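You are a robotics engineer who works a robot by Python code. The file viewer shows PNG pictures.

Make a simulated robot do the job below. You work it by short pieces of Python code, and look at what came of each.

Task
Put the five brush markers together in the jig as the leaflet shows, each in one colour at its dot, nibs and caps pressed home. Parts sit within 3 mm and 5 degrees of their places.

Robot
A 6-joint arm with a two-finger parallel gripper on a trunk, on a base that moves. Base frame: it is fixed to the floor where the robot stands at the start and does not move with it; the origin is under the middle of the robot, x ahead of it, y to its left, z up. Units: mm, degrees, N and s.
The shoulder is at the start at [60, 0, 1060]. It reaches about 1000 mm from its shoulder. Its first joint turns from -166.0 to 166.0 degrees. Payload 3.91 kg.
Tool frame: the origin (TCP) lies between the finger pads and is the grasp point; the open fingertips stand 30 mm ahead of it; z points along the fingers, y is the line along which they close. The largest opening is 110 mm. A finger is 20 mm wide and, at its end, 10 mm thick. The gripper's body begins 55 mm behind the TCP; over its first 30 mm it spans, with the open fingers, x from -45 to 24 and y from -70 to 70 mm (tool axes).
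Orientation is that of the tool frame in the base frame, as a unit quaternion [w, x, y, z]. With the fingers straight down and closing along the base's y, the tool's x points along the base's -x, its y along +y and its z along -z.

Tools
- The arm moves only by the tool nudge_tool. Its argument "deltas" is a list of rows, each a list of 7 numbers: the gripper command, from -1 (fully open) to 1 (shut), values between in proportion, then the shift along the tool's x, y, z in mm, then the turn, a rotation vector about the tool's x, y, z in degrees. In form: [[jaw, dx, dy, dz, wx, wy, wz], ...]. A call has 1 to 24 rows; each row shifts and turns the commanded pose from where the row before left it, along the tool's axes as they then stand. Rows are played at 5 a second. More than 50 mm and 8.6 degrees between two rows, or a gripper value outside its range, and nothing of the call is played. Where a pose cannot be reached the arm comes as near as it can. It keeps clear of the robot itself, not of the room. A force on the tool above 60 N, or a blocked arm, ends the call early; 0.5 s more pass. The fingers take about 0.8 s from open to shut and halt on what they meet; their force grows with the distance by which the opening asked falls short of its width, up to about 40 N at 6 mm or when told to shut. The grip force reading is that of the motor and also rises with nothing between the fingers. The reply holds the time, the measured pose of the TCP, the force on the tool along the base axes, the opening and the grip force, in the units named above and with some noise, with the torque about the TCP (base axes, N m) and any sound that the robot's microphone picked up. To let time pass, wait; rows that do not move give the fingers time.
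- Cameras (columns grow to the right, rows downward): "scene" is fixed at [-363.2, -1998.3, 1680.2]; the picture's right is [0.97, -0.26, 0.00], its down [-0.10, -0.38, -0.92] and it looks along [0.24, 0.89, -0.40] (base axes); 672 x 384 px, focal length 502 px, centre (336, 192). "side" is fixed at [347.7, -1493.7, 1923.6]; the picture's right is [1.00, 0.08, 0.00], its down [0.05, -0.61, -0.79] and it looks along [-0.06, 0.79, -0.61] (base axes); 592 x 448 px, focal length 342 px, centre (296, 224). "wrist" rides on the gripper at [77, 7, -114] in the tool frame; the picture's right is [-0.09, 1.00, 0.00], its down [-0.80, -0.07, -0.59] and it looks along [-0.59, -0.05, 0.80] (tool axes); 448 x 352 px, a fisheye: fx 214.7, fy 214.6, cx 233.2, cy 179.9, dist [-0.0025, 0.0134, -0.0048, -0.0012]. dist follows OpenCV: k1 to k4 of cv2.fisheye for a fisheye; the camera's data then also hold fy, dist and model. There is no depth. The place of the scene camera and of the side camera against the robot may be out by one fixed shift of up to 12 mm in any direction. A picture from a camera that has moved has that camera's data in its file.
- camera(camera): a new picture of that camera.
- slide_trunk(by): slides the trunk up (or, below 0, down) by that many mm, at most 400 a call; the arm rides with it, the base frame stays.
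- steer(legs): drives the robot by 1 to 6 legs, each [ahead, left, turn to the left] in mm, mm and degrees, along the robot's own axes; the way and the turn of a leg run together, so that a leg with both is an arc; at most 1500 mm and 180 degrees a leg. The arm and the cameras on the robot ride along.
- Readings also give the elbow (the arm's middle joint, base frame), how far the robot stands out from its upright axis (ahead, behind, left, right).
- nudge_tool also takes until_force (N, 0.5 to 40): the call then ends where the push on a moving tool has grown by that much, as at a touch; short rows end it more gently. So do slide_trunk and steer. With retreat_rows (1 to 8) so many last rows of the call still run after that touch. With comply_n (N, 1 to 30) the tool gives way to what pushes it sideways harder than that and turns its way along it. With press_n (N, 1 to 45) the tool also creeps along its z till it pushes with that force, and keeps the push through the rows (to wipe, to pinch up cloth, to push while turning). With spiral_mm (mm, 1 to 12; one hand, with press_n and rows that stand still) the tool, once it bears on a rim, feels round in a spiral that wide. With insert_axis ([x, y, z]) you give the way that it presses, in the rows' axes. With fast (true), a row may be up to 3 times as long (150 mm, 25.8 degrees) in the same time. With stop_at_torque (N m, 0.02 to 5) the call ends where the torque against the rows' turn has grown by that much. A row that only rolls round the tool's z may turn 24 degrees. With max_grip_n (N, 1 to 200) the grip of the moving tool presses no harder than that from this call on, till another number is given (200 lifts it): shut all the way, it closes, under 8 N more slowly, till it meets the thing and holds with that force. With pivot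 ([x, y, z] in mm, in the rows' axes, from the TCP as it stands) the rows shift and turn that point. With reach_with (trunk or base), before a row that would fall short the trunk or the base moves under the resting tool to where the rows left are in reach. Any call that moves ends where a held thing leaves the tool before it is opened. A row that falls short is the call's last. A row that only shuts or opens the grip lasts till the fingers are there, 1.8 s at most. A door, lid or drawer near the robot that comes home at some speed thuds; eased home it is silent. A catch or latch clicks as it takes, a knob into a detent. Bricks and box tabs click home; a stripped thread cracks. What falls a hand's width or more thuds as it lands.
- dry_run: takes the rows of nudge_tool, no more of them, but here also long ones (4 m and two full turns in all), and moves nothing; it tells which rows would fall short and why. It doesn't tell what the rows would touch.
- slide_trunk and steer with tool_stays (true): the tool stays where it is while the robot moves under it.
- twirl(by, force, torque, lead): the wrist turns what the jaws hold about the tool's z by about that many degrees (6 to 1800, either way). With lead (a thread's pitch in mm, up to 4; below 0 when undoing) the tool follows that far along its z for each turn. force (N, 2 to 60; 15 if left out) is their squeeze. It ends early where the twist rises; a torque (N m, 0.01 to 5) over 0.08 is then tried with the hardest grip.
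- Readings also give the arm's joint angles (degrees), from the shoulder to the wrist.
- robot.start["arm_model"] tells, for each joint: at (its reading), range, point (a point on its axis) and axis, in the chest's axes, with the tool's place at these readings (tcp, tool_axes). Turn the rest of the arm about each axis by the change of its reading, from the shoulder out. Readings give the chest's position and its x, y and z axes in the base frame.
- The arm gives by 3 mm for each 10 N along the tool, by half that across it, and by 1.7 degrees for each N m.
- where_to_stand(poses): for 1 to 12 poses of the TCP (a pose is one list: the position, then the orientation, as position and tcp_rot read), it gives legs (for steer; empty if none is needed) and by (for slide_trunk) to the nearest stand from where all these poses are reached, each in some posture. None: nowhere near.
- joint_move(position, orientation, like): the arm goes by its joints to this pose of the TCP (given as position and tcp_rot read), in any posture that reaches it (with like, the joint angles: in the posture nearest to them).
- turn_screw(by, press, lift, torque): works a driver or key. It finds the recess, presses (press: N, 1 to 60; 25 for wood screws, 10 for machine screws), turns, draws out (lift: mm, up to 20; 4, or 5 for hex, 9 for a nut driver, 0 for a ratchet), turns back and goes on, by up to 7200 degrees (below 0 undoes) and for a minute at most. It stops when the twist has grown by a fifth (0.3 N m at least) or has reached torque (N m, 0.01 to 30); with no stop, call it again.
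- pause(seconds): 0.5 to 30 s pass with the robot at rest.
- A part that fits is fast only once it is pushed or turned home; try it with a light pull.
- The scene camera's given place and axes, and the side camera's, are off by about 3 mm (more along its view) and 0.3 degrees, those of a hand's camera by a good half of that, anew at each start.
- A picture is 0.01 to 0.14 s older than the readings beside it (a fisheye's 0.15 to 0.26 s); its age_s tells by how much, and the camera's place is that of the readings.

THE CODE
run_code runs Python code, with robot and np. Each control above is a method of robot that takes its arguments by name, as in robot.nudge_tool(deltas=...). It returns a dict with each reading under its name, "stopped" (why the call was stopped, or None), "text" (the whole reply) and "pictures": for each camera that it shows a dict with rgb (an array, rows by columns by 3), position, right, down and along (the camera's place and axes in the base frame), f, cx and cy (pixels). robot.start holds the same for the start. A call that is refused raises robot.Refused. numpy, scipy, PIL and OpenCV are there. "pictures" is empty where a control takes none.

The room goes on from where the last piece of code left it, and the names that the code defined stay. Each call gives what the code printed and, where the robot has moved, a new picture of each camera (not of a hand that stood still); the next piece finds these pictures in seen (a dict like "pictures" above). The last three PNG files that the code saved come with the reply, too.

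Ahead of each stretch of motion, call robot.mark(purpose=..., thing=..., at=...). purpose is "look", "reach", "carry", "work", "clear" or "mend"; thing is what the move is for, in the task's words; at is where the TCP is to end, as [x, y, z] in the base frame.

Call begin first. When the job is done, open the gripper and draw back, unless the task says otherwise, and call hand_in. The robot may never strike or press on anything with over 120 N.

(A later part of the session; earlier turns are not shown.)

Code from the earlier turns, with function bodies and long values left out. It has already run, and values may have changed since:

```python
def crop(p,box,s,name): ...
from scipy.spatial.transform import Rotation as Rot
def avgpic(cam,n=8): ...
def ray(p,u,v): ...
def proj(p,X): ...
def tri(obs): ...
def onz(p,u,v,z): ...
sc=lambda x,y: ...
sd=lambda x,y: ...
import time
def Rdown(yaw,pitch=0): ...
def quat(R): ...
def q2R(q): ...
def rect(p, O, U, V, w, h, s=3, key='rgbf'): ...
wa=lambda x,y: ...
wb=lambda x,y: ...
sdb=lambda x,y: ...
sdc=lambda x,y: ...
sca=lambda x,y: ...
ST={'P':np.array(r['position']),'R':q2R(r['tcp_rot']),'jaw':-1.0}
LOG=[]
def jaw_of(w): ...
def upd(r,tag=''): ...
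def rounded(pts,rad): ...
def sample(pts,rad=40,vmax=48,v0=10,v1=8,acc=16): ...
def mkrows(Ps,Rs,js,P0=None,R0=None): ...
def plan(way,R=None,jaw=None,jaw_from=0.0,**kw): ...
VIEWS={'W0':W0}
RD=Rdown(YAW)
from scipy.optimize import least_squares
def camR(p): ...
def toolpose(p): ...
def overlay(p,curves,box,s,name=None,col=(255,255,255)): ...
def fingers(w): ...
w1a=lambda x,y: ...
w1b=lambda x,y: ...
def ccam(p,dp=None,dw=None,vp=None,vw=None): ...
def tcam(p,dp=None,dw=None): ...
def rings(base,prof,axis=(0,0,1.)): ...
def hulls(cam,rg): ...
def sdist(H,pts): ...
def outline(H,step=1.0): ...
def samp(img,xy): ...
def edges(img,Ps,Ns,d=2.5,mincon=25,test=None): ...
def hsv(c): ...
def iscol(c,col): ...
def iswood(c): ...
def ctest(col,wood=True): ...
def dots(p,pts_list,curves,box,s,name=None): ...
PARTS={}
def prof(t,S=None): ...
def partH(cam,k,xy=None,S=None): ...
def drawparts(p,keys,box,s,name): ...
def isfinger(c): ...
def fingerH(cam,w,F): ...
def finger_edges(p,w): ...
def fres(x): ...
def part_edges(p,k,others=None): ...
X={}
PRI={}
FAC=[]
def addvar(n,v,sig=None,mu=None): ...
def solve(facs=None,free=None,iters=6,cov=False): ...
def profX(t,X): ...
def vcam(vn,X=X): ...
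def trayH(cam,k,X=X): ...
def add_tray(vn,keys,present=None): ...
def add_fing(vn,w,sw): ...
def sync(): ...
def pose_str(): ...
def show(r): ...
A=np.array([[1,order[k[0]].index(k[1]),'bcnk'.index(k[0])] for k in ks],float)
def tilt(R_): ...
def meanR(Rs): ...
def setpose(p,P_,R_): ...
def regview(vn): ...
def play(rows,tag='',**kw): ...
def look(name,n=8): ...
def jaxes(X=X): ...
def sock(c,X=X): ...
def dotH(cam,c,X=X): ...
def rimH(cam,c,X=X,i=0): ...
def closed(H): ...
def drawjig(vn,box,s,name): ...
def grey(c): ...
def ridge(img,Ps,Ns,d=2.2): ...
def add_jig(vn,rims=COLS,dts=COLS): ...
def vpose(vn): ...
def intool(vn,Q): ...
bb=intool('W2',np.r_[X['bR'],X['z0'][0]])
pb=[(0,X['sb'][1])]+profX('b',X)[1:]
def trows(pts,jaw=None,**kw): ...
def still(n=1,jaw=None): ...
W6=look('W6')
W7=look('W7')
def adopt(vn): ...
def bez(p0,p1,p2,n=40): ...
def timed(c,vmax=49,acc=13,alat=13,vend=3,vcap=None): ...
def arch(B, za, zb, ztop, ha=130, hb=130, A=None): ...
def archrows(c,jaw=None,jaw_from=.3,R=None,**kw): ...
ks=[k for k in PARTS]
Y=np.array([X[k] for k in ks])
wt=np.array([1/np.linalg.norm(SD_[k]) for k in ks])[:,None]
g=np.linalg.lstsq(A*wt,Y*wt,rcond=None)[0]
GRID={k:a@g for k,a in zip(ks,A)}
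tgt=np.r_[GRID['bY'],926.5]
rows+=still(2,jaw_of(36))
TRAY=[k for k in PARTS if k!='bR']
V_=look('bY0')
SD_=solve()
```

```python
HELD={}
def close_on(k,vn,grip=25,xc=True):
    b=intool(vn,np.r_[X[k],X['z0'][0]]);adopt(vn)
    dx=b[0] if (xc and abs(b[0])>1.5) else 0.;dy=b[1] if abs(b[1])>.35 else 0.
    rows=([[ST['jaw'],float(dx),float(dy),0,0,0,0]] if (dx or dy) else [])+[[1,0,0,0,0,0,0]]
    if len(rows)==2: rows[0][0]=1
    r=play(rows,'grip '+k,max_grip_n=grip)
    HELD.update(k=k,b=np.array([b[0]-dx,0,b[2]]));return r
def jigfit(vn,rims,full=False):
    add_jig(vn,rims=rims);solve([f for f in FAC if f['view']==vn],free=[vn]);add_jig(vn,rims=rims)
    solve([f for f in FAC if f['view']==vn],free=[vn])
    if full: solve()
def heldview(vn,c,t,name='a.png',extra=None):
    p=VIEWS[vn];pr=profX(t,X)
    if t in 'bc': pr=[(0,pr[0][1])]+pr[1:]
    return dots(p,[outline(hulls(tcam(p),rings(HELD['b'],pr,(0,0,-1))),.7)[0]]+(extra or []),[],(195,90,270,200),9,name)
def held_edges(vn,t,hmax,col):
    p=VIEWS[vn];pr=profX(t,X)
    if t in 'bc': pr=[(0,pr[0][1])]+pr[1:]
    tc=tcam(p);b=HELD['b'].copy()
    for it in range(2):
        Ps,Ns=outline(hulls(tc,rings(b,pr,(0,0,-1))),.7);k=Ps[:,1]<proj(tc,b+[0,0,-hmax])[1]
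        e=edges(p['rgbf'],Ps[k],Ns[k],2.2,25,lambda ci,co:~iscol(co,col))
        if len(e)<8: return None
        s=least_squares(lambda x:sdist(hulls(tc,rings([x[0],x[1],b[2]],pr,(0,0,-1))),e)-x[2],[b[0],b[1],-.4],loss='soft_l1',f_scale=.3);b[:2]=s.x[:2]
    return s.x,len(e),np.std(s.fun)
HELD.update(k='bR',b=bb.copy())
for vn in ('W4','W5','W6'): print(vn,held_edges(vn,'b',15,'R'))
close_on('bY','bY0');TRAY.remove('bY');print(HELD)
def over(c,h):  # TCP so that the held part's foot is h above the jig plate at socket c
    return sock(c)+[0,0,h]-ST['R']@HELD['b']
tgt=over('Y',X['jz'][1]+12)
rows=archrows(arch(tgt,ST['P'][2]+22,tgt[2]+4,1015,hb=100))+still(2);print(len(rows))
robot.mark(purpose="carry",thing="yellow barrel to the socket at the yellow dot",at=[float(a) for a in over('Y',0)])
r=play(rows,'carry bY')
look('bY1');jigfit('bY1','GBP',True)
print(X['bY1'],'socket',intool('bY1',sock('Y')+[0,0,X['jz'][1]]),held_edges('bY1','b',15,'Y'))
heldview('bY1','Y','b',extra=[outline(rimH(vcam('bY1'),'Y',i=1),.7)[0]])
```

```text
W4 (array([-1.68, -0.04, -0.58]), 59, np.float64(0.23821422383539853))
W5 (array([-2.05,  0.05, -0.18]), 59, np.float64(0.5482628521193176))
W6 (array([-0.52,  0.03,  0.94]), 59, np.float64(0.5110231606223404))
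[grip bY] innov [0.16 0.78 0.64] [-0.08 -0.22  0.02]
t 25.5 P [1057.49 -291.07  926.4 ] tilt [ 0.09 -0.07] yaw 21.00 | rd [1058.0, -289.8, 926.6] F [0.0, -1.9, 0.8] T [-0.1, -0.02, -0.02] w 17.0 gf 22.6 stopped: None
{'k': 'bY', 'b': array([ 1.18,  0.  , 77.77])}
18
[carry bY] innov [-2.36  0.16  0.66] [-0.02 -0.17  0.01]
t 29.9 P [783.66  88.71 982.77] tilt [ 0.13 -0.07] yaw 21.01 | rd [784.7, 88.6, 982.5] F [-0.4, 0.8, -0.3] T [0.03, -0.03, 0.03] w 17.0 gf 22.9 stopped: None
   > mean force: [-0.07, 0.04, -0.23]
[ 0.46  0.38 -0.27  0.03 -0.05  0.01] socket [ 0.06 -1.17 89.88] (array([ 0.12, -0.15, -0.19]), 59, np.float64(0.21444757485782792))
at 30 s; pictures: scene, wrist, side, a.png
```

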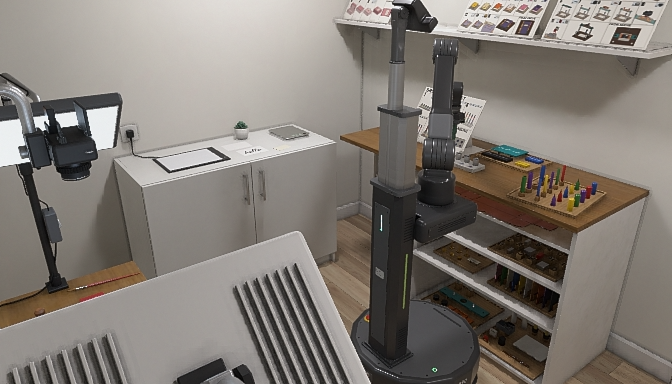

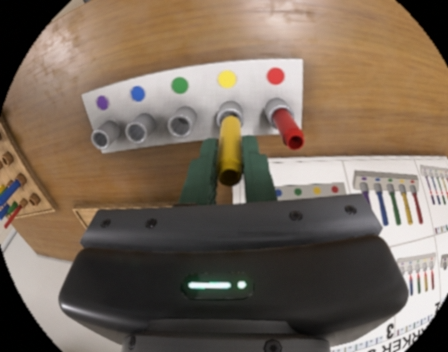

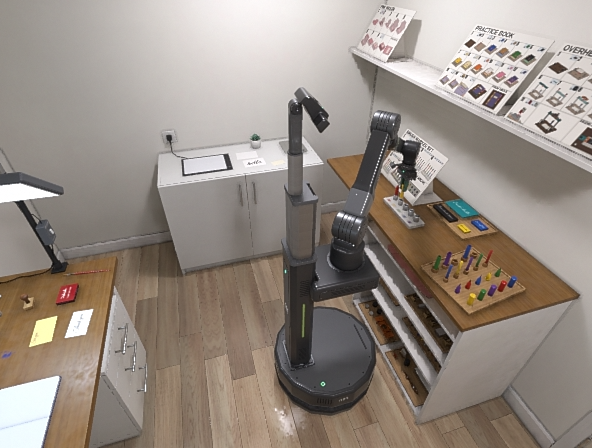

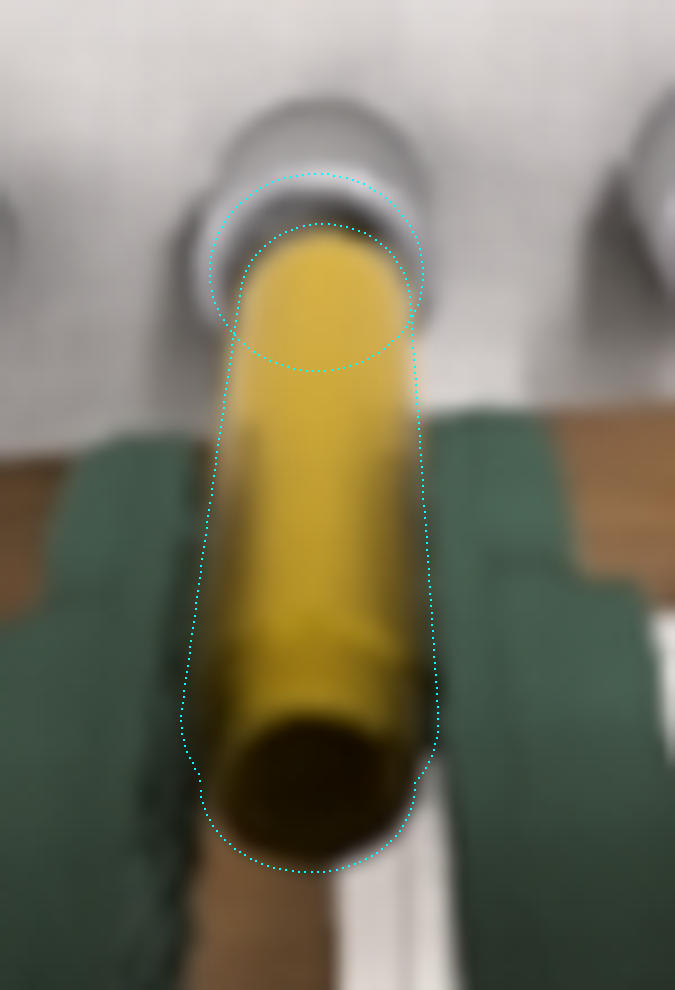

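```python
def descend(d,depth,first=(3,4),tail=(3,2,2,2,2),force=4,tag=''):
    # lateral correction d in the first rows, 'depth' to the expected stop, 4 mm spare
    rows=[[ST['jaw'],float(d[0]*f),float(d[1]*f),z,0,0,0] for f,z in zip((.7,.3),first)]
    rest=depth+4-sum(first)-sum(tail);n=max(0,int(np.ceil(rest/5)))
    rows+=[[ST['jaw'],0,0,float(rest/n),0,0,0] for _ in range(n)]+[[ST['jaw'],0,0,z,0,0,0] for z in tail]
    return play(rows,tag,until_force=force)
adopt('bY1');s_=intool('bY1',sock('Y'))
r=descend([s_[0]-.6,s_[1]+.05],s_[2]-HELD['b'][2],tag='bY in')
look('bY2');jigfit('bY2','GBP');print('socket floor in tool',intool('bY2',sock('Y')),HELD)
crop(VIEWS['bY2'],(170,60,330,200),6,'a.png')
```

```text
[bY in] innov [-0.6  -0.52 31.11] [-0.01 -0.15 -0.01]
t 31.6 P [784.55  87.77 968.31] tilt [ 0.22 -0.08] yaw 21.00 | rd [784.6, 87.3, 967.9] F [0.1, 0.9, 0.9] T [0.03, 0.0, -0.01] w 17.0 gf 22.5 stopped: stopped in row 6: the force on the tool changed by as much as was asked; the commanded pose now lies on the row's line, as far along as the tool got
   > stopped in row 6: the force on the tool changed by as much as was asked; the commanded pose now lies on the row's line, as far along as the tool got
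socket floor in tool [  0.84   0.44 104.29] {'k': 'bY', 'b': array([ 1.18,  0.  , 77.77])}
at 32 s; pictures: scene, wrist, side, a.png
```

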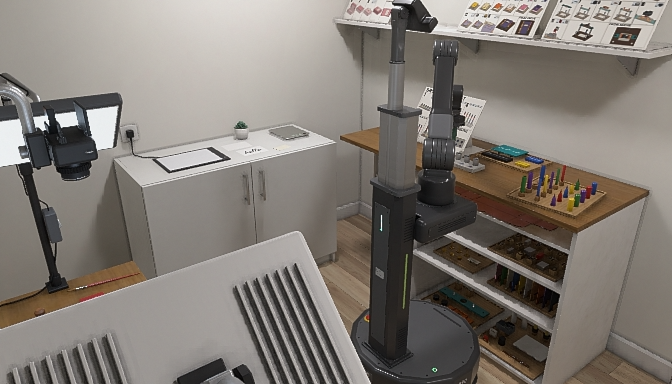

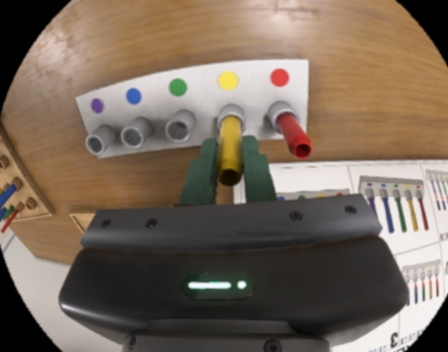

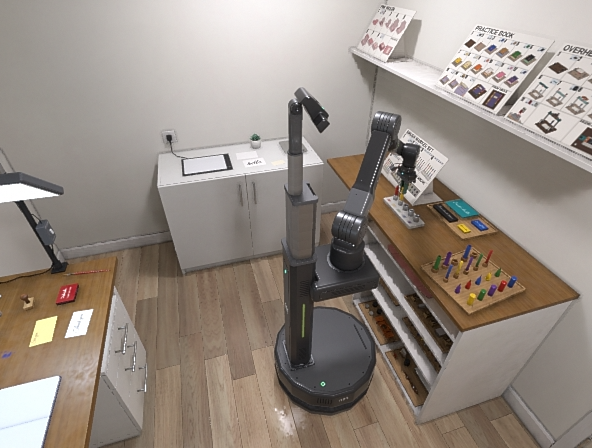

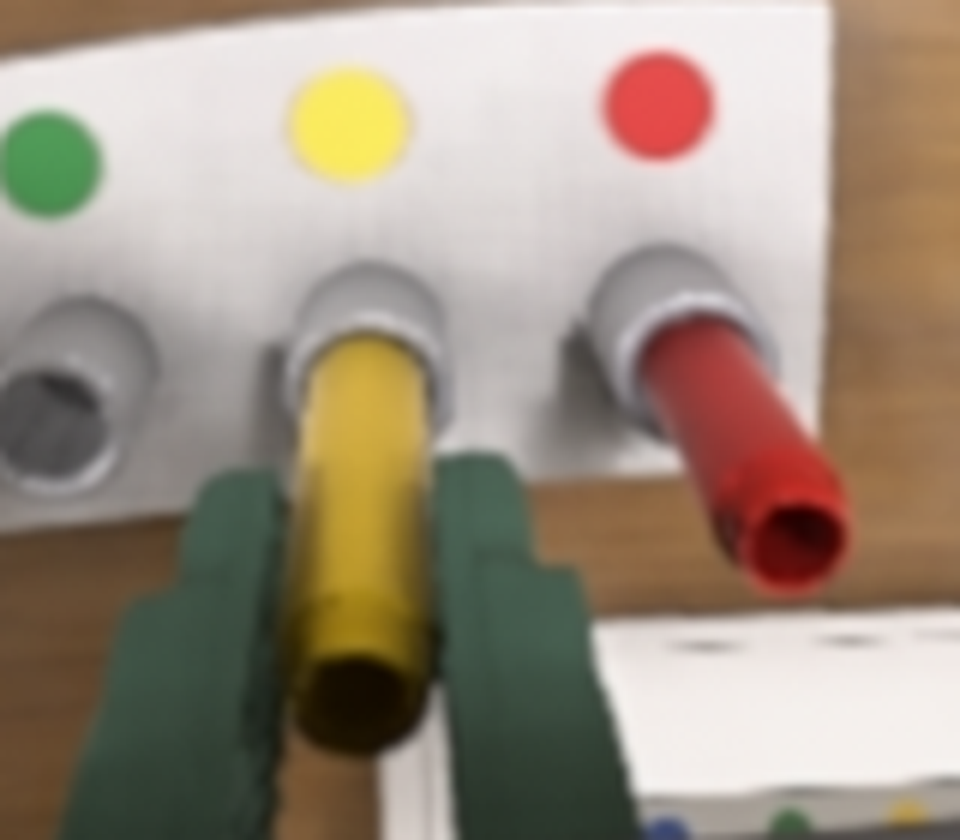

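```python
print(held_edges('bY2','b',15,'Y'))
adopt('bY2');s_=intool('bY2',sock('Y'))
r=descend([.15,.5],s_[2]-HELD['b'][2],first=(1,3),force=6,tag='bY in 2')
look('bY3');jigfit('bY3','GBP');print('socket floor in tool',intool('bY3',sock('Y')),HELD)
crop(VIEWS['bY3'],(170,60,330,200),6,'a.png')
```

```text
(array([ 1.93,  0.21, -0.33]), 59, np.float64(0.5755424367285537))
[bY in 2] innov [-0.1   0.17  3.2 ] [ 0.06 -0.26  0.02]
t 34.5 P [785.02  88.53 940.55] tilt [ 0.39 -0.04] yaw 21.01 | rd [784.6, 88.0, 940.1] F [0.2, 0.8, 0.6] T [0.02, 0.01, 0.01] w 17.0 gf 22.9 stopped: stopped in row 11: the force on the tool changed by as much as was asked; the commanded pose now lies on the row's line, as far along as the tool got
   > stopped in row 11: the force on the tool changed by as much as was asked; the commanded pose now lies on the row's line, as far along as the tool got
socket floor in tool [ 0.8  -0.2  76.71] {'k': 'bY', 'b': array([ 1.18,  0.  , 77.77])}
at 34 s; pictures: scene, wrist, side, a.png
```

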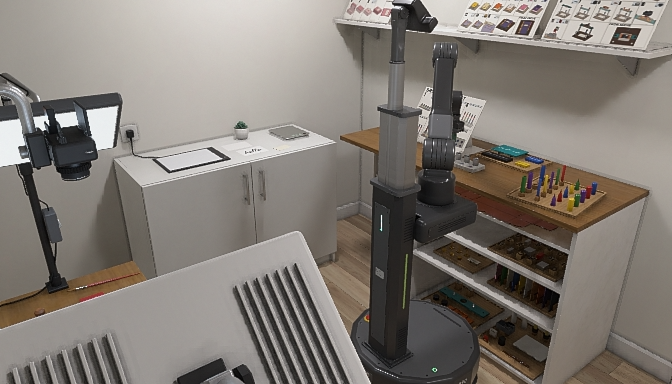

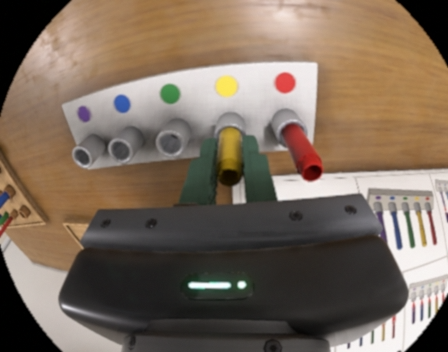

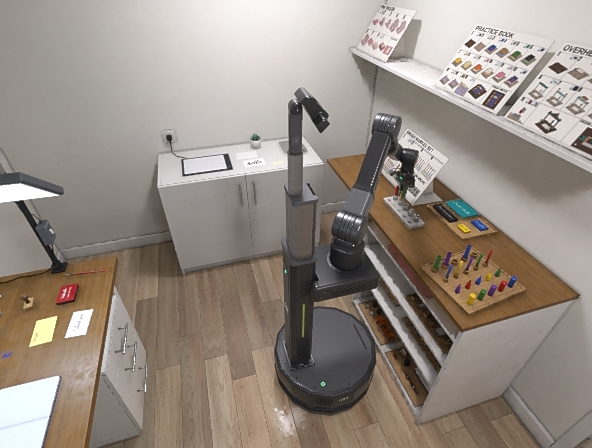

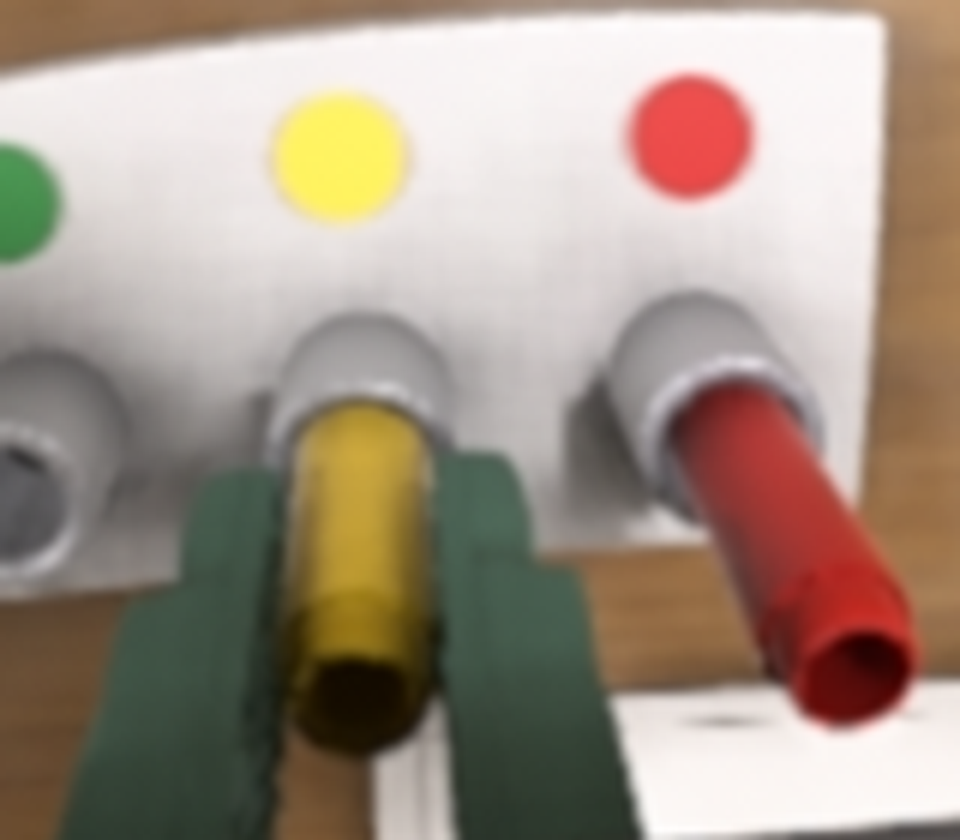

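```python
NAME=dict(R='red',Y='yellow',G='green',B='blue',P='purple');KIND=dict(b='barrel',c='ink core',n='nib',k='cap')
nm=lambda k:NAME[k[1]]+' '+KIND[k[0]]
fl=lambda v:[round(float(a),1) for a in v]
def trayfit(vn,keys=None):
    keys=keys or TRAY
    for it in range(2):
        add_tray(vn,keys,TRAY);solve([f for f in FAC if f['view']==vn],free=[vn])
def halfR(): return meanR([ST['R'],RD])
def release(k,w):
    robot.mark(purpose="clear",thing=nm(k),at=fl(ST['P']+[0,0,50]))
    return play(still(1,jaw_of(w)),'release '+k)
def fetch(k,z,w,za,zb,ztop,ff=(-1.5,-.3,.6),R=None,ha=130,hb=130):
    tgt=np.r_[X[k],z]
    rows=archrows(arch(tgt+ff,za,zb,ztop,ha,hb),jaw=jaw_of(w),R=R);rows+=still(2,jaw_of(w))
    robot.mark(purpose="reach",thing=nm(k),at=fl(tgt))
    if len(rows)>24: rows=rows[:-1]
    r=play(rows,'to '+k);assert r['stopped'] is None
    vn=k+'0';look(vn);trayfit(vn);solve([f for f in FAC if f['view']==vn or f['part']==k],free=[vn,k])
    b=intool(vn,np.r_[X[k],X['z0'][0]]);print('view corr',X[vn],'part in tool',b,[(f['part'],round(f['rms'],2)) for f in FAC if f['view']==vn])
    dots(VIEWS[vn],[outline(trayH(vcam(vn),q),.7)[0] for q in TRAY],[],(90,20,310,215),4,'b.png')
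    return b
def bring_barrel(k,rims):
    c=k[1];tgt=over(c,X['jz'][1]+12)
    rows=archrows(arch(tgt+[1.8,-.3,-.3],ST['P'][2]+22,tgt[2]+4,1015,hb=100))+still(3)
    robot.mark(purpose="carry",thing=nm(k)+" to the socket at its dot",at=fl(over(c,0)))
    r=play(rows,'carry '+k);vn=k+'1';look(vn);jigfit(vn,rims)
    print(X[vn],'socket',intool(vn,sock(c)+[0,0,X['jz'][1]]),'held',HELD['b'],held_edges(vn,'b',15,c))
    heldview(vn,c,'b',extra=[outline(rimH(vcam(vn),c,i=1),.7)[0]])
adopt('bY3');release('bY',33)
b=fetch('bG',926.5,36,980,972,1025,R=halfR());assert np.abs(b[:2]).max()<4
close_on('bG','bG0');TRAY.remove('bG')
bring_barrel('bG','BP')
```

```text
[release bY] innov [-0.32 -1.14  0.14] [-0.1  -0.1  -0.02]
t 35.2 P [784.95  88.25 940.35] tilt [ 0.43 -0.08] yaw 21.00 | rd [785.0, 87.7, 940.7] F [-0.2, 0.7, 0.2] T [-0.02, 0.0, 0.01] w 33.0 gf 0.2 stopped: None
   > mean force: [0.19, 0.38, 0.36]
[to bG] innov [ 1.39  0.01 -1.32] [0.26 0.34 0.07]
t 40.1 P [ 859.99 -398.08  926.2 ] tilt [0.1  0.05] yaw 21.03 | rd [860.6, -398.2, 925.4] F [-0.4, 0.8, 0.9] T [0.02, 0.0, -0.03] w 36.0 gf 0.1 stopped: None
   > mean force: [0.02, 0.31, -0.18]
view corr [-0.46 -1.45  0.17 -0.05  0.06 -0.05] part in tool [-1.64  1.41 77.92] [('bG', 1.24), ('bP', 0.57), ('cB', 0.52), ('nP', 0.24), ('kY', 0.53), ('kG', 0.14)]
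[grip bG] innov [ 0.13  1.11 -0.09] [0.15 0.03 0.06]
t 41.5 P [ 860.5  -397.42  926.25] tilt [0.1  0.09] yaw 21.04 | rd [861.1, -396.5, 927.1] F [-0.1, 0.1, 1.0] T [-0.04, -0.01, -0.02] w 17.2 gf 19.8 stopped: None
[carry bG] innov [ 0.43  1.26 -0.17] [-0.05  0.14  0.09]
t 46.3 P [805.75  39.96 982.2 ] tilt [0.06 0.08] yaw 21.07 | rd [806.5, 40.0, 981.6] F [0.6, -0.8, 0.1] T [0.0, -0.01, 0.0] w 17.1 gf 23.5 stopped: None
   > mean force: [-0.03, -0.17, -0.09]
[-0.41  1.36  0.45  0.14  0.06  0.06] socket [ 2.17 -1.75 89.92] held [ 0.    0.   77.92] (array([ 0.38, -0.26,  0.12]), 48, np.float64(0.6520193604042895))
at 46 s; pictures: scene, wrist, side, b.png, a.png
```

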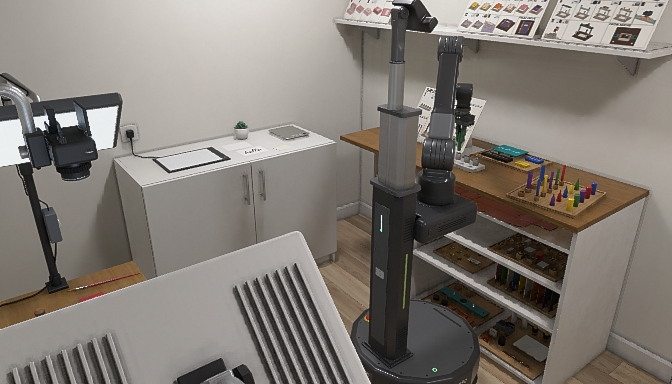

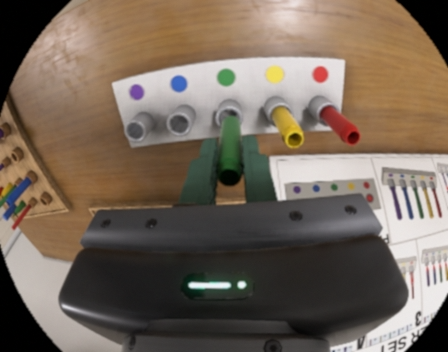

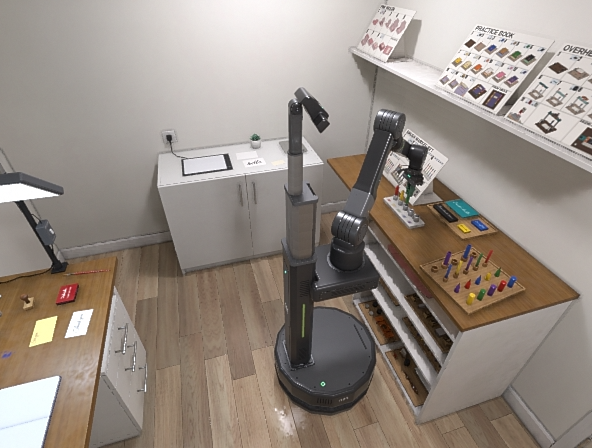

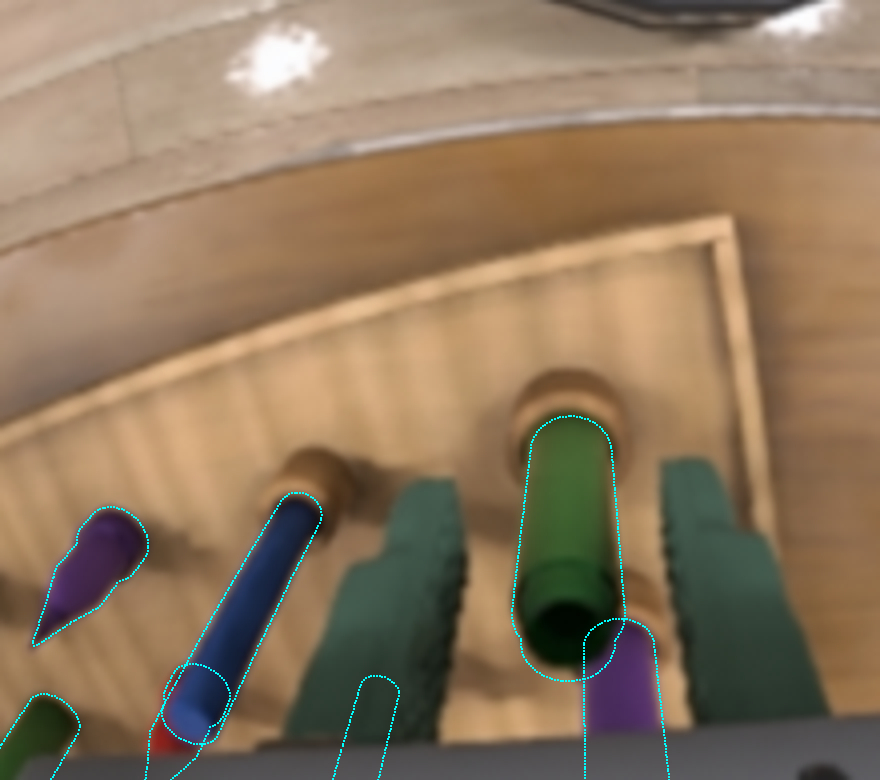

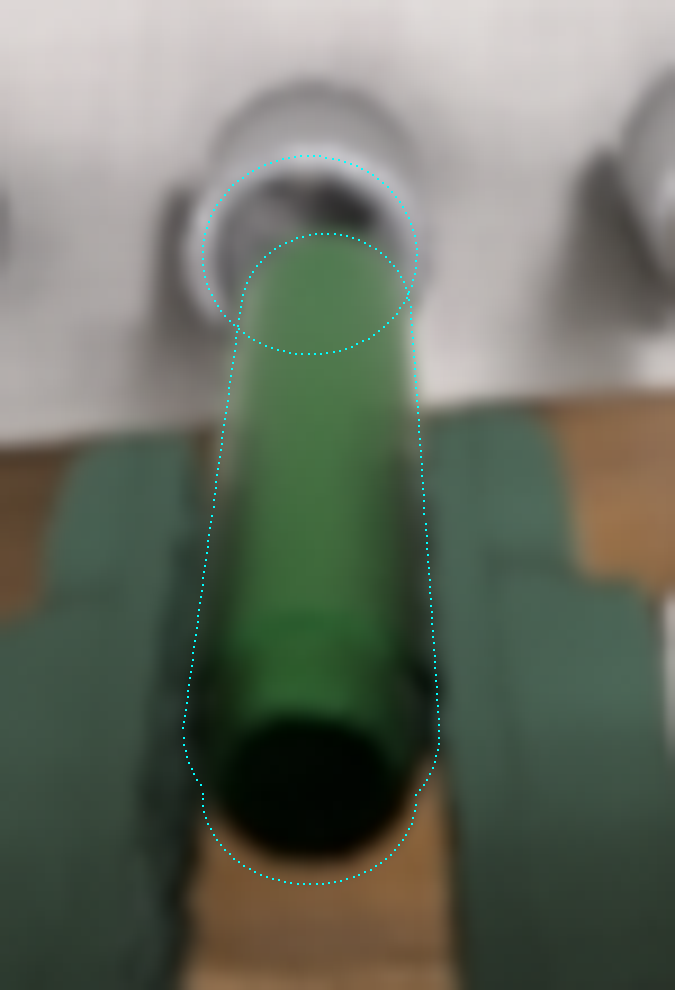

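```python
adopt('bG1');s_=intool('bG1',sock('G'))
r=descend([s_[0]-.6,s_[1]+.15],s_[2]-HELD['b'][2],first=(3,3),force=6,tag='bG in')
look('bG2');jigfit('bG2','BP');print(X['bG2'],'socket floor in tool',intool('bG2',sock('G')),HELD)
crop(VIEWS['bG2'],(170,60,390,200),5,'a.png')
```

```text
[bG in] innov [ 0.94 -1.16 30.61] [-0.07  0.13  0.06]
t 48.0 P [805.3   38.41 967.97] tilt [-0.02  0.03] yaw 21.10 | rd [805.9, 38.3, 968.2] F [0.3, 0.8, 0.8] T [0.03, 0.01, 0.03] w 17.1 gf 23.9 stopped: stopped in row 6: the force on the tool changed by as much as was asked; the commanded pose now lies on the row's line, as far along as the tool got
   > stopped in row 6: the force on the tool changed by as much as was asked; the commanded pose now lies on the row's line, as far along as the tool got
[ 0.08  0.28 -0.13  0.1   0.03 -0.03] socket floor in tool [  1.16   1.   104.24] {'k': 'bG', 'b': array([ 0.  ,  0.  , 77.92])}
at 48 s; pictures: scene, wrist, side, a.png
```

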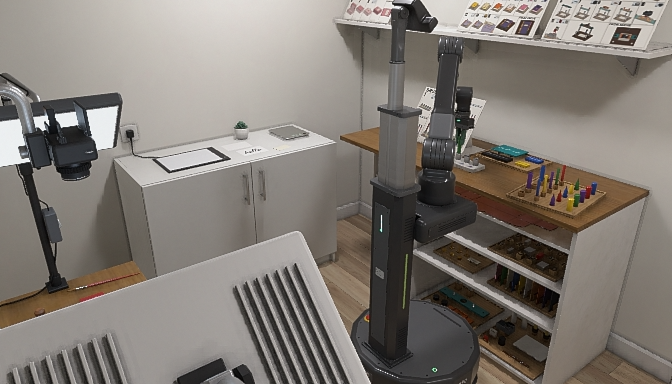

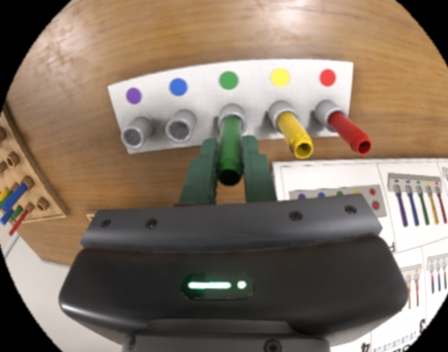

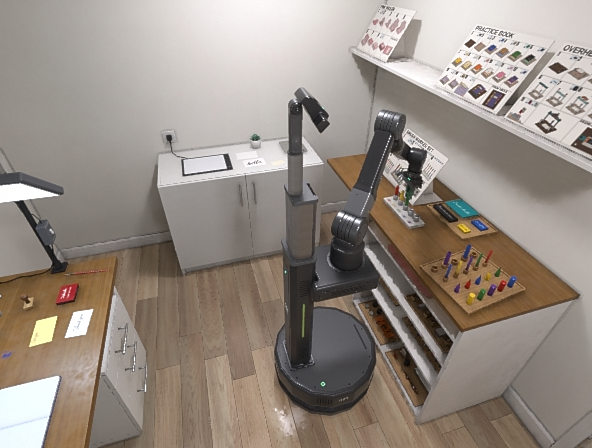

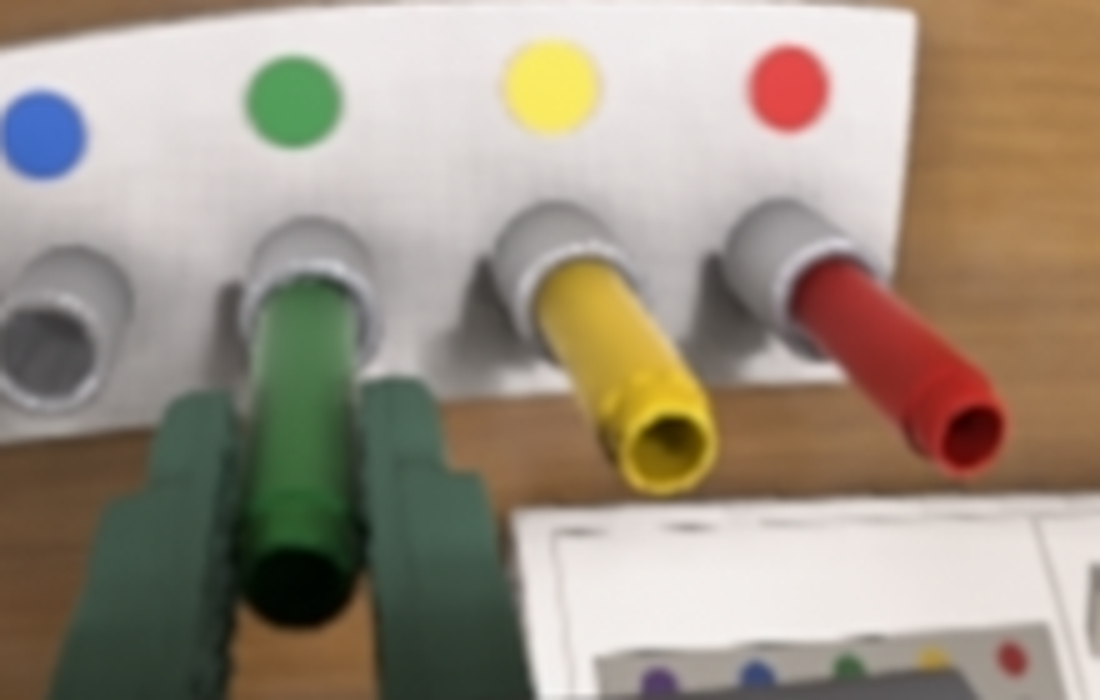

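```python
adopt('bG2');s_=intool('bG2',sock('G'))
r=descend([.4,1.0],s_[2]-HELD['b'][2],first=(.5,3),force=6,tag='bG in 2')
look('bG3');jigfit('bG3','BP');s_=intool('bG3',sock('G'));print(X['bG3'],'socket floor in tool',s_,HELD)
assert abs(s_[2]-HELD['b'][2])<2.5
adopt('bG3');release('bG',33)
b=fetch('bB',926.5,36,980,972,1025,ff=(-1,0,.8));assert np.abs(b[:2]).max()<4
def relook(vn,sec=.5):
    r=robot.pause(seconds=sec);ST['r']=r;Pc,Rc=toolpose(robot.camera(camera='wrist')['pictures']['wrist']);Pm=(Pc+np.array(r['position']))/2
    print('pause: reading-est',Pm-ST['P'],r['clock'],r['contact_force']);ST['P']=(ST['P']+Pm)/2
    return look(vn)
relook('bB0b');trayfit('bB0b')
print(vpose('bB0')[0],vpose('bB0b')[0],intool('bB0',np.r_[X['bB'],X['z0'][0]]),intool('bB0b',np.r_[X['bB'],X['z0'][0]]))
```

```text
[bG in 2] innov [0.44 0.3  1.94] [ 0.17 -0.19 -0.06]
t 51.0 P [805.04  39.95 939.45] tilt [0.1  0.14] yaw 21.06 | rd [804.7, 41.4, 938.6] F [0.0, 2.6, -0.8] T [0.15, -0.05, -0.02] w 17.1 gf 23.2 stopped: stopped in row 11: the force on the tool changed by as much as was asked; the commanded pose now lies on the row's line, as far along as the tool got
   > stopped in row 11: the force on the tool changed by as much as was asked; the commanded pose now lies on the row's line, as far along as the tool got
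[ 0.02 -0.44  0.15 -0.    0.04 -0.01] socket floor in tool [ 1.21  0.37 75.95] {'k': 'bG', 'b': array([ 0.  ,  0.  , 77.92])}
[release bG] innov [-0.82 -0.5  -0.03] [ 0.03  0.03 -0.11]
t 52.1 P [804.76  39.36 939.55] tilt [0.09 0.15] yaw 21.02 | rd [804.8, 39.6, 939.2] F [-0.1, -0.6, -0.2] T [0.02, 0.02, -0.01] w 33.2 gf 0.1 stopped: None
   > mean force: [0.8, 1.13, -0.26]
[to bB] innov [ 1.76 -0.87  1.47] [-0.26  0.24 -0.04]
t 56.6 P [1008.44 -318.72  928.77] tilt [0.01 0.07] yaw 21.00 | rd [1008.5, -318.5, 928.6] F [-0.1, -0.3, 0.5] T [-0.01, 0.02, -0.01] w 36.3 gf 0.1 stopped: None
   > mean force: [-0.34, 0.06, 0.04]
view corr [ 0.05 -2.65 -0.01 -0.19  0.07  0.17] part in tool [-0.79  3.45 80.24] [('bB', 0.31), ('cY', 0.37), ('cP', 0.47), ('cG', 0.47), ('nP', 1.07), ('nR', 0.42), ('nB', 0.21), ('nY', 0.46), ('kG', 0.48), ('kP', 0.25), ('kR', 0.39), ('kB', 0.38)]
pause: reading-est [ 0.01 -0.37  0.01] 57.1 [0.0, 0.4, -0.3]
[1008.29 -321.52  928.61] [1008.47 -320.36  928.81] [-0.79  3.45 80.24] [-0.16  2.38 80.44]
at 57 s; pictures: scene, wrist, side, b.png
```

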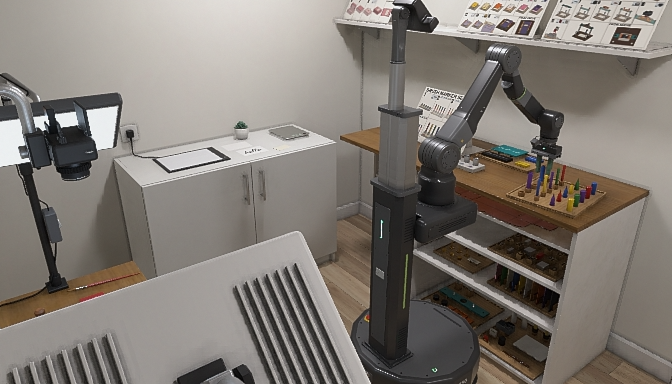

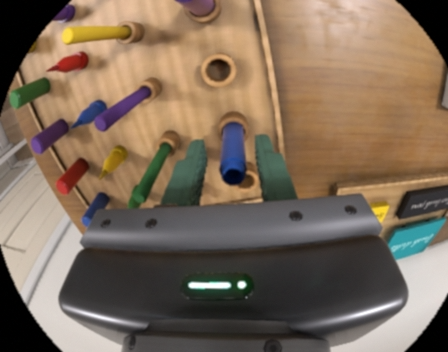

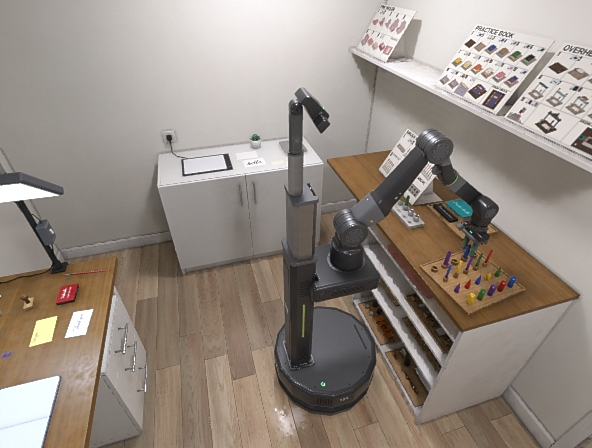

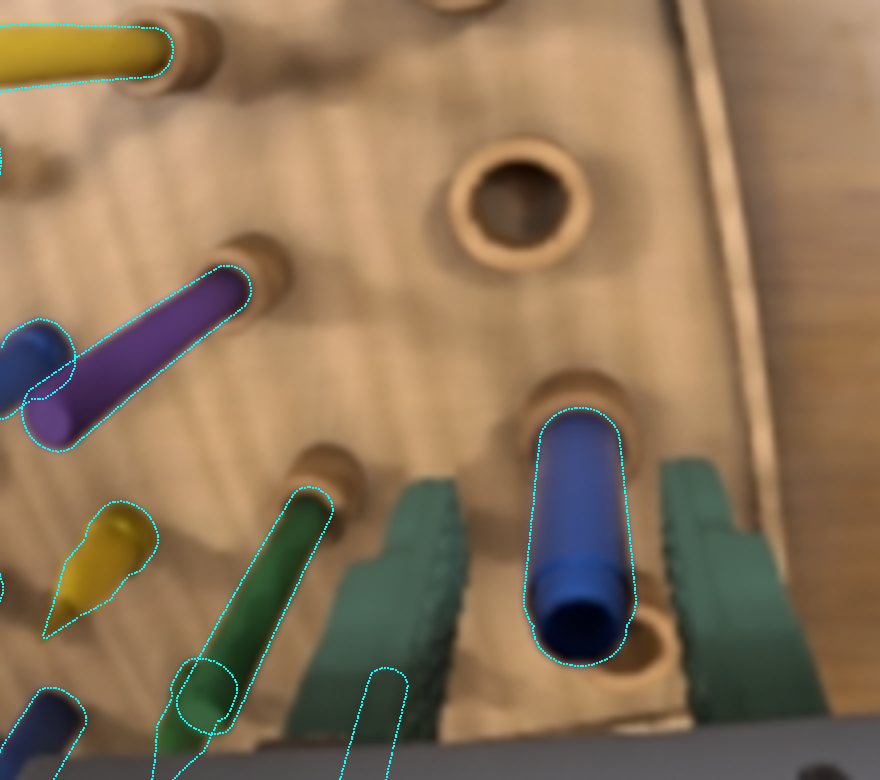

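```python
for vn in ('bB0c','bB0d'):
    relook(vn);trayfit(vn)
    print(vpose(vn)[0],intool(vn,np.r_[X['bB'],X['z0'][0]]),VIEWS[vn]['age_s'],ST['r']['joint angles'],ST['r']['chest position'],ST['r']['robot x, y, heading'])
for tag,l in LOG: print(tag,l['clock'],l['chest position'],l['robot x, y, heading'],np.round(np.array(l['chest axes'])[2,:2]*1000,1),np.round(np.array(l['chest axes'])[0,1]*1000,1))
```

```text
pause: reading-est [ 0.05 -0.18  0.  ] 57.6 [-0.9, -1.1, -0.8]
[1008.47 -320.37  928.8 ] [-0.17  2.39 80.44] 0.22 [5.9, 46.6, 0.0, 80.7, -0.1, 52.8, -6.0] [419.5, -414.4, 1060.7] [413.7, -416.5, 20.9]
pause: reading-est [-0.02 -0.09  0.  ] 58.1 [0.5, -0.3, -0.1]
[1008.46 -320.36  928.82] [-0.17  2.37 80.46] 0.229 [5.9, 46.6, 0.0, 80.7, -0.1, 52.8, -6.0] [419.5, -414.4, 1060.7] [413.7, -416.5, 20.9]
hover red barrel 6.5 [419.3, -415.3, 1059.9] [413.7, -416.5, 20.9] [1.1 0.1] 356.2
down red barrel 8.2 [419.6, -415.3, 1059.9] [413.7, -416.5, 20.9] [1.3 0.2] 356.2
grip red barrel 9.5 [419.4, -415.4, 1059.9] [413.7, -416.5, 20.9] [1.1 0.1] 356.2
carry red barrel 13.4 [418.1, -413.6, 1060.0] [413.7, -416.5, 20.9] [0.4 1.8] 356.3
red barrel to rim 14.5 [418.1, -413.5, 1060.0] [413.7, -416.4, 20.9] [0.5 1.8] 356.2
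red barrel to rim 2 15.4 [418.1, -413.5, 1060.0] [413.7, -416.5, 20.9] [0.5 1.9] 356.2
red barrel in 17.9 [418.0, -413.6, 1059.9] [413.7, -416.5, 20.9] [0.4 1.8] 356.2
release red barrel 19.0 [418.1, -413.5, 1060.0] [413.7, -416.4, 20.9] [0.5 1.8] 356.2
to yellow barrel 24.2 [420.0, -414.2, 1059.8] [413.7, -416.5, 20.9] [1.6 0.3] 356.2
grip bY 25.5 [420.0, -414.3, 1059.8] [413.7, -416.5, 20.9] [1.7 0.3] 356.1
carry bY 29.9 [419.3, -413.1, 1060.0] [413.7, -416.4, 20.9] [0.5 1.6] 356.2
bY in 31.6 [419.3, -413.1, 1060.0] [413.7, -416.5, 20.9] [0.5 1.6] 356.2
bY in 2 34.5 [419.2, -413.1, 1059.9] [413.7, -416.5, 20.9] [0.5 1.6] 356.4
release bY 35.2 [419.3, -413.1, 1060.0] [413.7, -416.5, 20.9] [0.5 1.7] 356.2
to bG 40.1 [418.2, -414.3, 1059.1] [413.7, -416.5, 20.9] [1. 0.] 356.2
grip bG 41.5 [418.1, -414.2, 1059.1] [413.7, -416.4, 20.9] [0.8 0.1] 356.3
carry bG 46.3 [418.0, -413.1, 1060.6] [413.7, -416.4, 20.9] [0.6 1.4] 356.2
bG in 48.0 [417.9, -413.0, 1060.6] [413.7, -416.4, 20.9] [0.6 1.5] 356.2
bG in 2 51.0 [418.0, -412.8, 1060.5] [413.7, -416.4, 20.9] [0.7 1.7] 356.3
release bG 52.1 [418.0, -413.0, 1060.6] [413.7, -416.5, 20.9] [0.6 1.5] 356.2
to bB 56.6 [419.5, -414.4, 1060.7] [413.7, -416.5, 20.9] [1.5 0.3] 356.2
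at 58 s; pictures: scene, wrist, side
```

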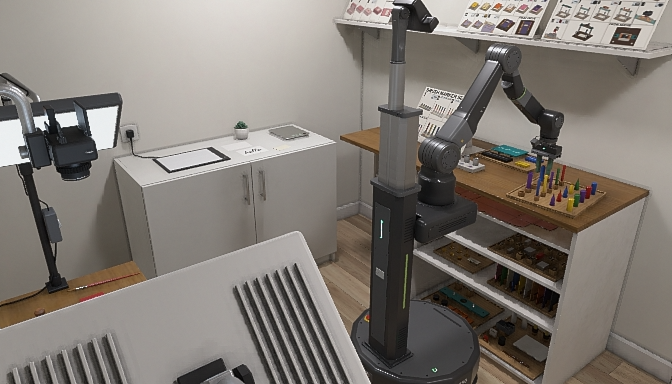

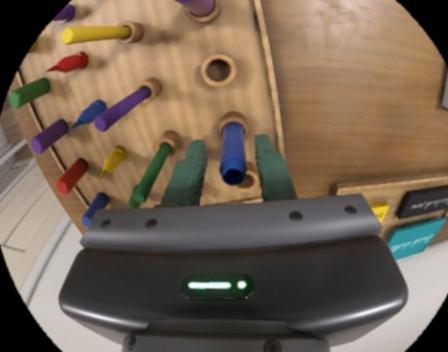

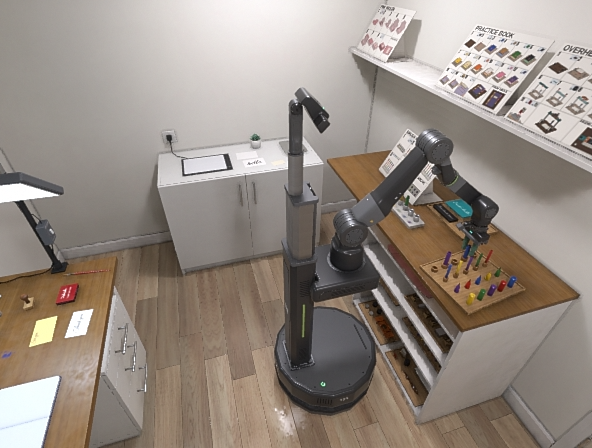

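```python
FAC[:]=[f for f in FAC if f['view'] not in ('bB0','bB0b','bB0c') and not (f['view']=='bG0' and f['part']=='bG')]
VS=[1.,1.,.7,.1,.1,.07]
for vn in VIEWS:
    if vn in X: PRI[vn]=(np.zeros(6),np.array(VS))
def regview(vn):
    if vn not in X: addvar(vn,np.zeros(6),VS)
t0=time.time();SD_=solve();print(time.time()-t0)
for n in ('cal','z0','jig','jz','jd','js','sb','sc','sn','sk','eb','hold','bB0d'): print(n,X[n],SD_[n])
def relook(vn,sec=.5):
    r=robot.pause(seconds=sec);ST['r']=r;Pc,Rc=toolpose(robot.camera(camera='wrist')['pictures']['wrist']);Pm=(Pc+np.array(r['position']))/2
    ST['P']=(ST['P']+Pm)/2;ST['R']=Rot.from_rotvec(.2*Rot.from_matrix(meanR([Rc,q2R(r['tcp_rot'])])@ST['R'].T).as_rotvec()).as_matrix()@ST['R']
    ST['F']=np.array(r['contact_force']);return look(vn)
def fetch(k,z,w,za,zb,ztop,ff=(-1.2,.8,0),R=None,ha=130,hb=130):
    tgt=np.r_[X[k],z]
    rows=archrows(arch(tgt+ff,za,zb,ztop,ha,hb),jaw=jaw_of(w),R=R)
    robot.mark(purpose="reach",thing=nm(k),at=fl(tgt))
    r=play(rows,'to '+k);assert r['stopped'] is None
    vn=k+'0';relook(vn);trayfit(vn);solve([f for f in FAC if f['view']==vn or f['part']==k],free=[vn,k])
    b=intool(vn,np.r_[X[k],X['z0'][0]]);print('view corr',X[vn],'part in tool',b,[(f['part'],round(f['rms'],2)) for f in FAC if f['view']==vn])
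    dots(VIEWS[vn],[outline(trayH(vcam(vn),q),.7)[0] for q in TRAY],[],(90,20,310,215),4,'b.png')
    return b
def bring_barrel(k,rims):
    c=k[1];tgt=over(c,X['jz'][1]+12)
    rows=archrows(arch(tgt+[1.2,-.8,0],ST['P'][2]+22,tgt[2]+4,1015,hb=100))
    robot.mark(purpose="carry",thing=nm(k)+" to the socket at its dot",at=fl(over(c,0)))
    r=play(rows,'carry '+k);vn=k+'1';relook(vn);jigfit(vn,rims)
    print(X[vn],'socket',intool(vn,sock(c)+[0,0,X['jz'][1]]),'held',HELD['b'],held_edges(vn,'b',15,c))
    heldview(vn,c,'b',extra=[outline(rimH(vcam(vn),c,i=1),.7)[0]])
print(intool('bB0d',np.r_[X['bB'],X['z0'][0]]))
close_on('bB','bB0d');TRAY.remove('bB')
bring_barrel('bB','P')
```

```text
9.844518184661865
cal [-1.66  2.16  0.47  0.15  0.05  0.05] [0.38 0.14 0.73 0.03 0.06 0.06]
z0 [848.61   0.     0.  ] [0.89 0.02 0.02]
jig [803.85  39.37  21.39  52.  ] [0.48 0.3  0.06 0.12]
jz [863.33  29.13] [0.94 0.1 ]
jd [37.18 10.02] [0.1  0.04]
js [10.32 11.89 13.  ] [0.05 0.04 2.  ]
sb [87.52  9.    7.55  7.16] [0.49 0.05 0.53 0.14]
sc [91.07  5.39] [0.33 0.04]
sn [50.77  9.99  6.93  7.87 25.25 36.31  4.18] [0.94 0.09 0.54 0.08 0.5  1.69 0.5 ]
sk [49.81 10.37] [0.21 0.06]
eb [-0.45] [0.03]
hold [16.84] [0.35]
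bB0d [-0.05 -1.18  0.34 -0.11  0.09  0.19] [0.39 0.38 0.36 0.06 0.07 0.04]
[-0.08  2.31 80.36]
[grip bB] innov [0.4  1.53 0.33] [-0.19 -0.09 -0.01]
t 59.4 P [1007.48 -317.54  929.08] tilt [0.04 0.01] yaw 21.00 | rd [1008.4, -316.6, 928.9] F [0.6, -1.0, 3.0] T [-0.09, 0.0, -0.02] w 17.1 gf 22.6 stopped: None
[carry bB] innov [-1.32  0.67 -1.32] [-0.1  -0.05  0.01]
t 63.2 P [823.14  -9.51 984.07] tilt [ 0.05 -0.01] yaw 21.00 | rd [822.9, -9.1, 983.1] F [0.6, 0.4, 0.3] T [-0.01, 0.01, 0.04] w 17.1 gf 22.5 stopped: None
[-0.82  0.23 -0.5  -0.04  0.05  0.06] socket [-0.92 -0.13 90.77] held [-0.08  0.   80.36] (array([-2.05, -0.41,  0.05]), 59, np.float64(0.38071609437691867))
at 64 s; pictures: scene, wrist, side, a.png
```

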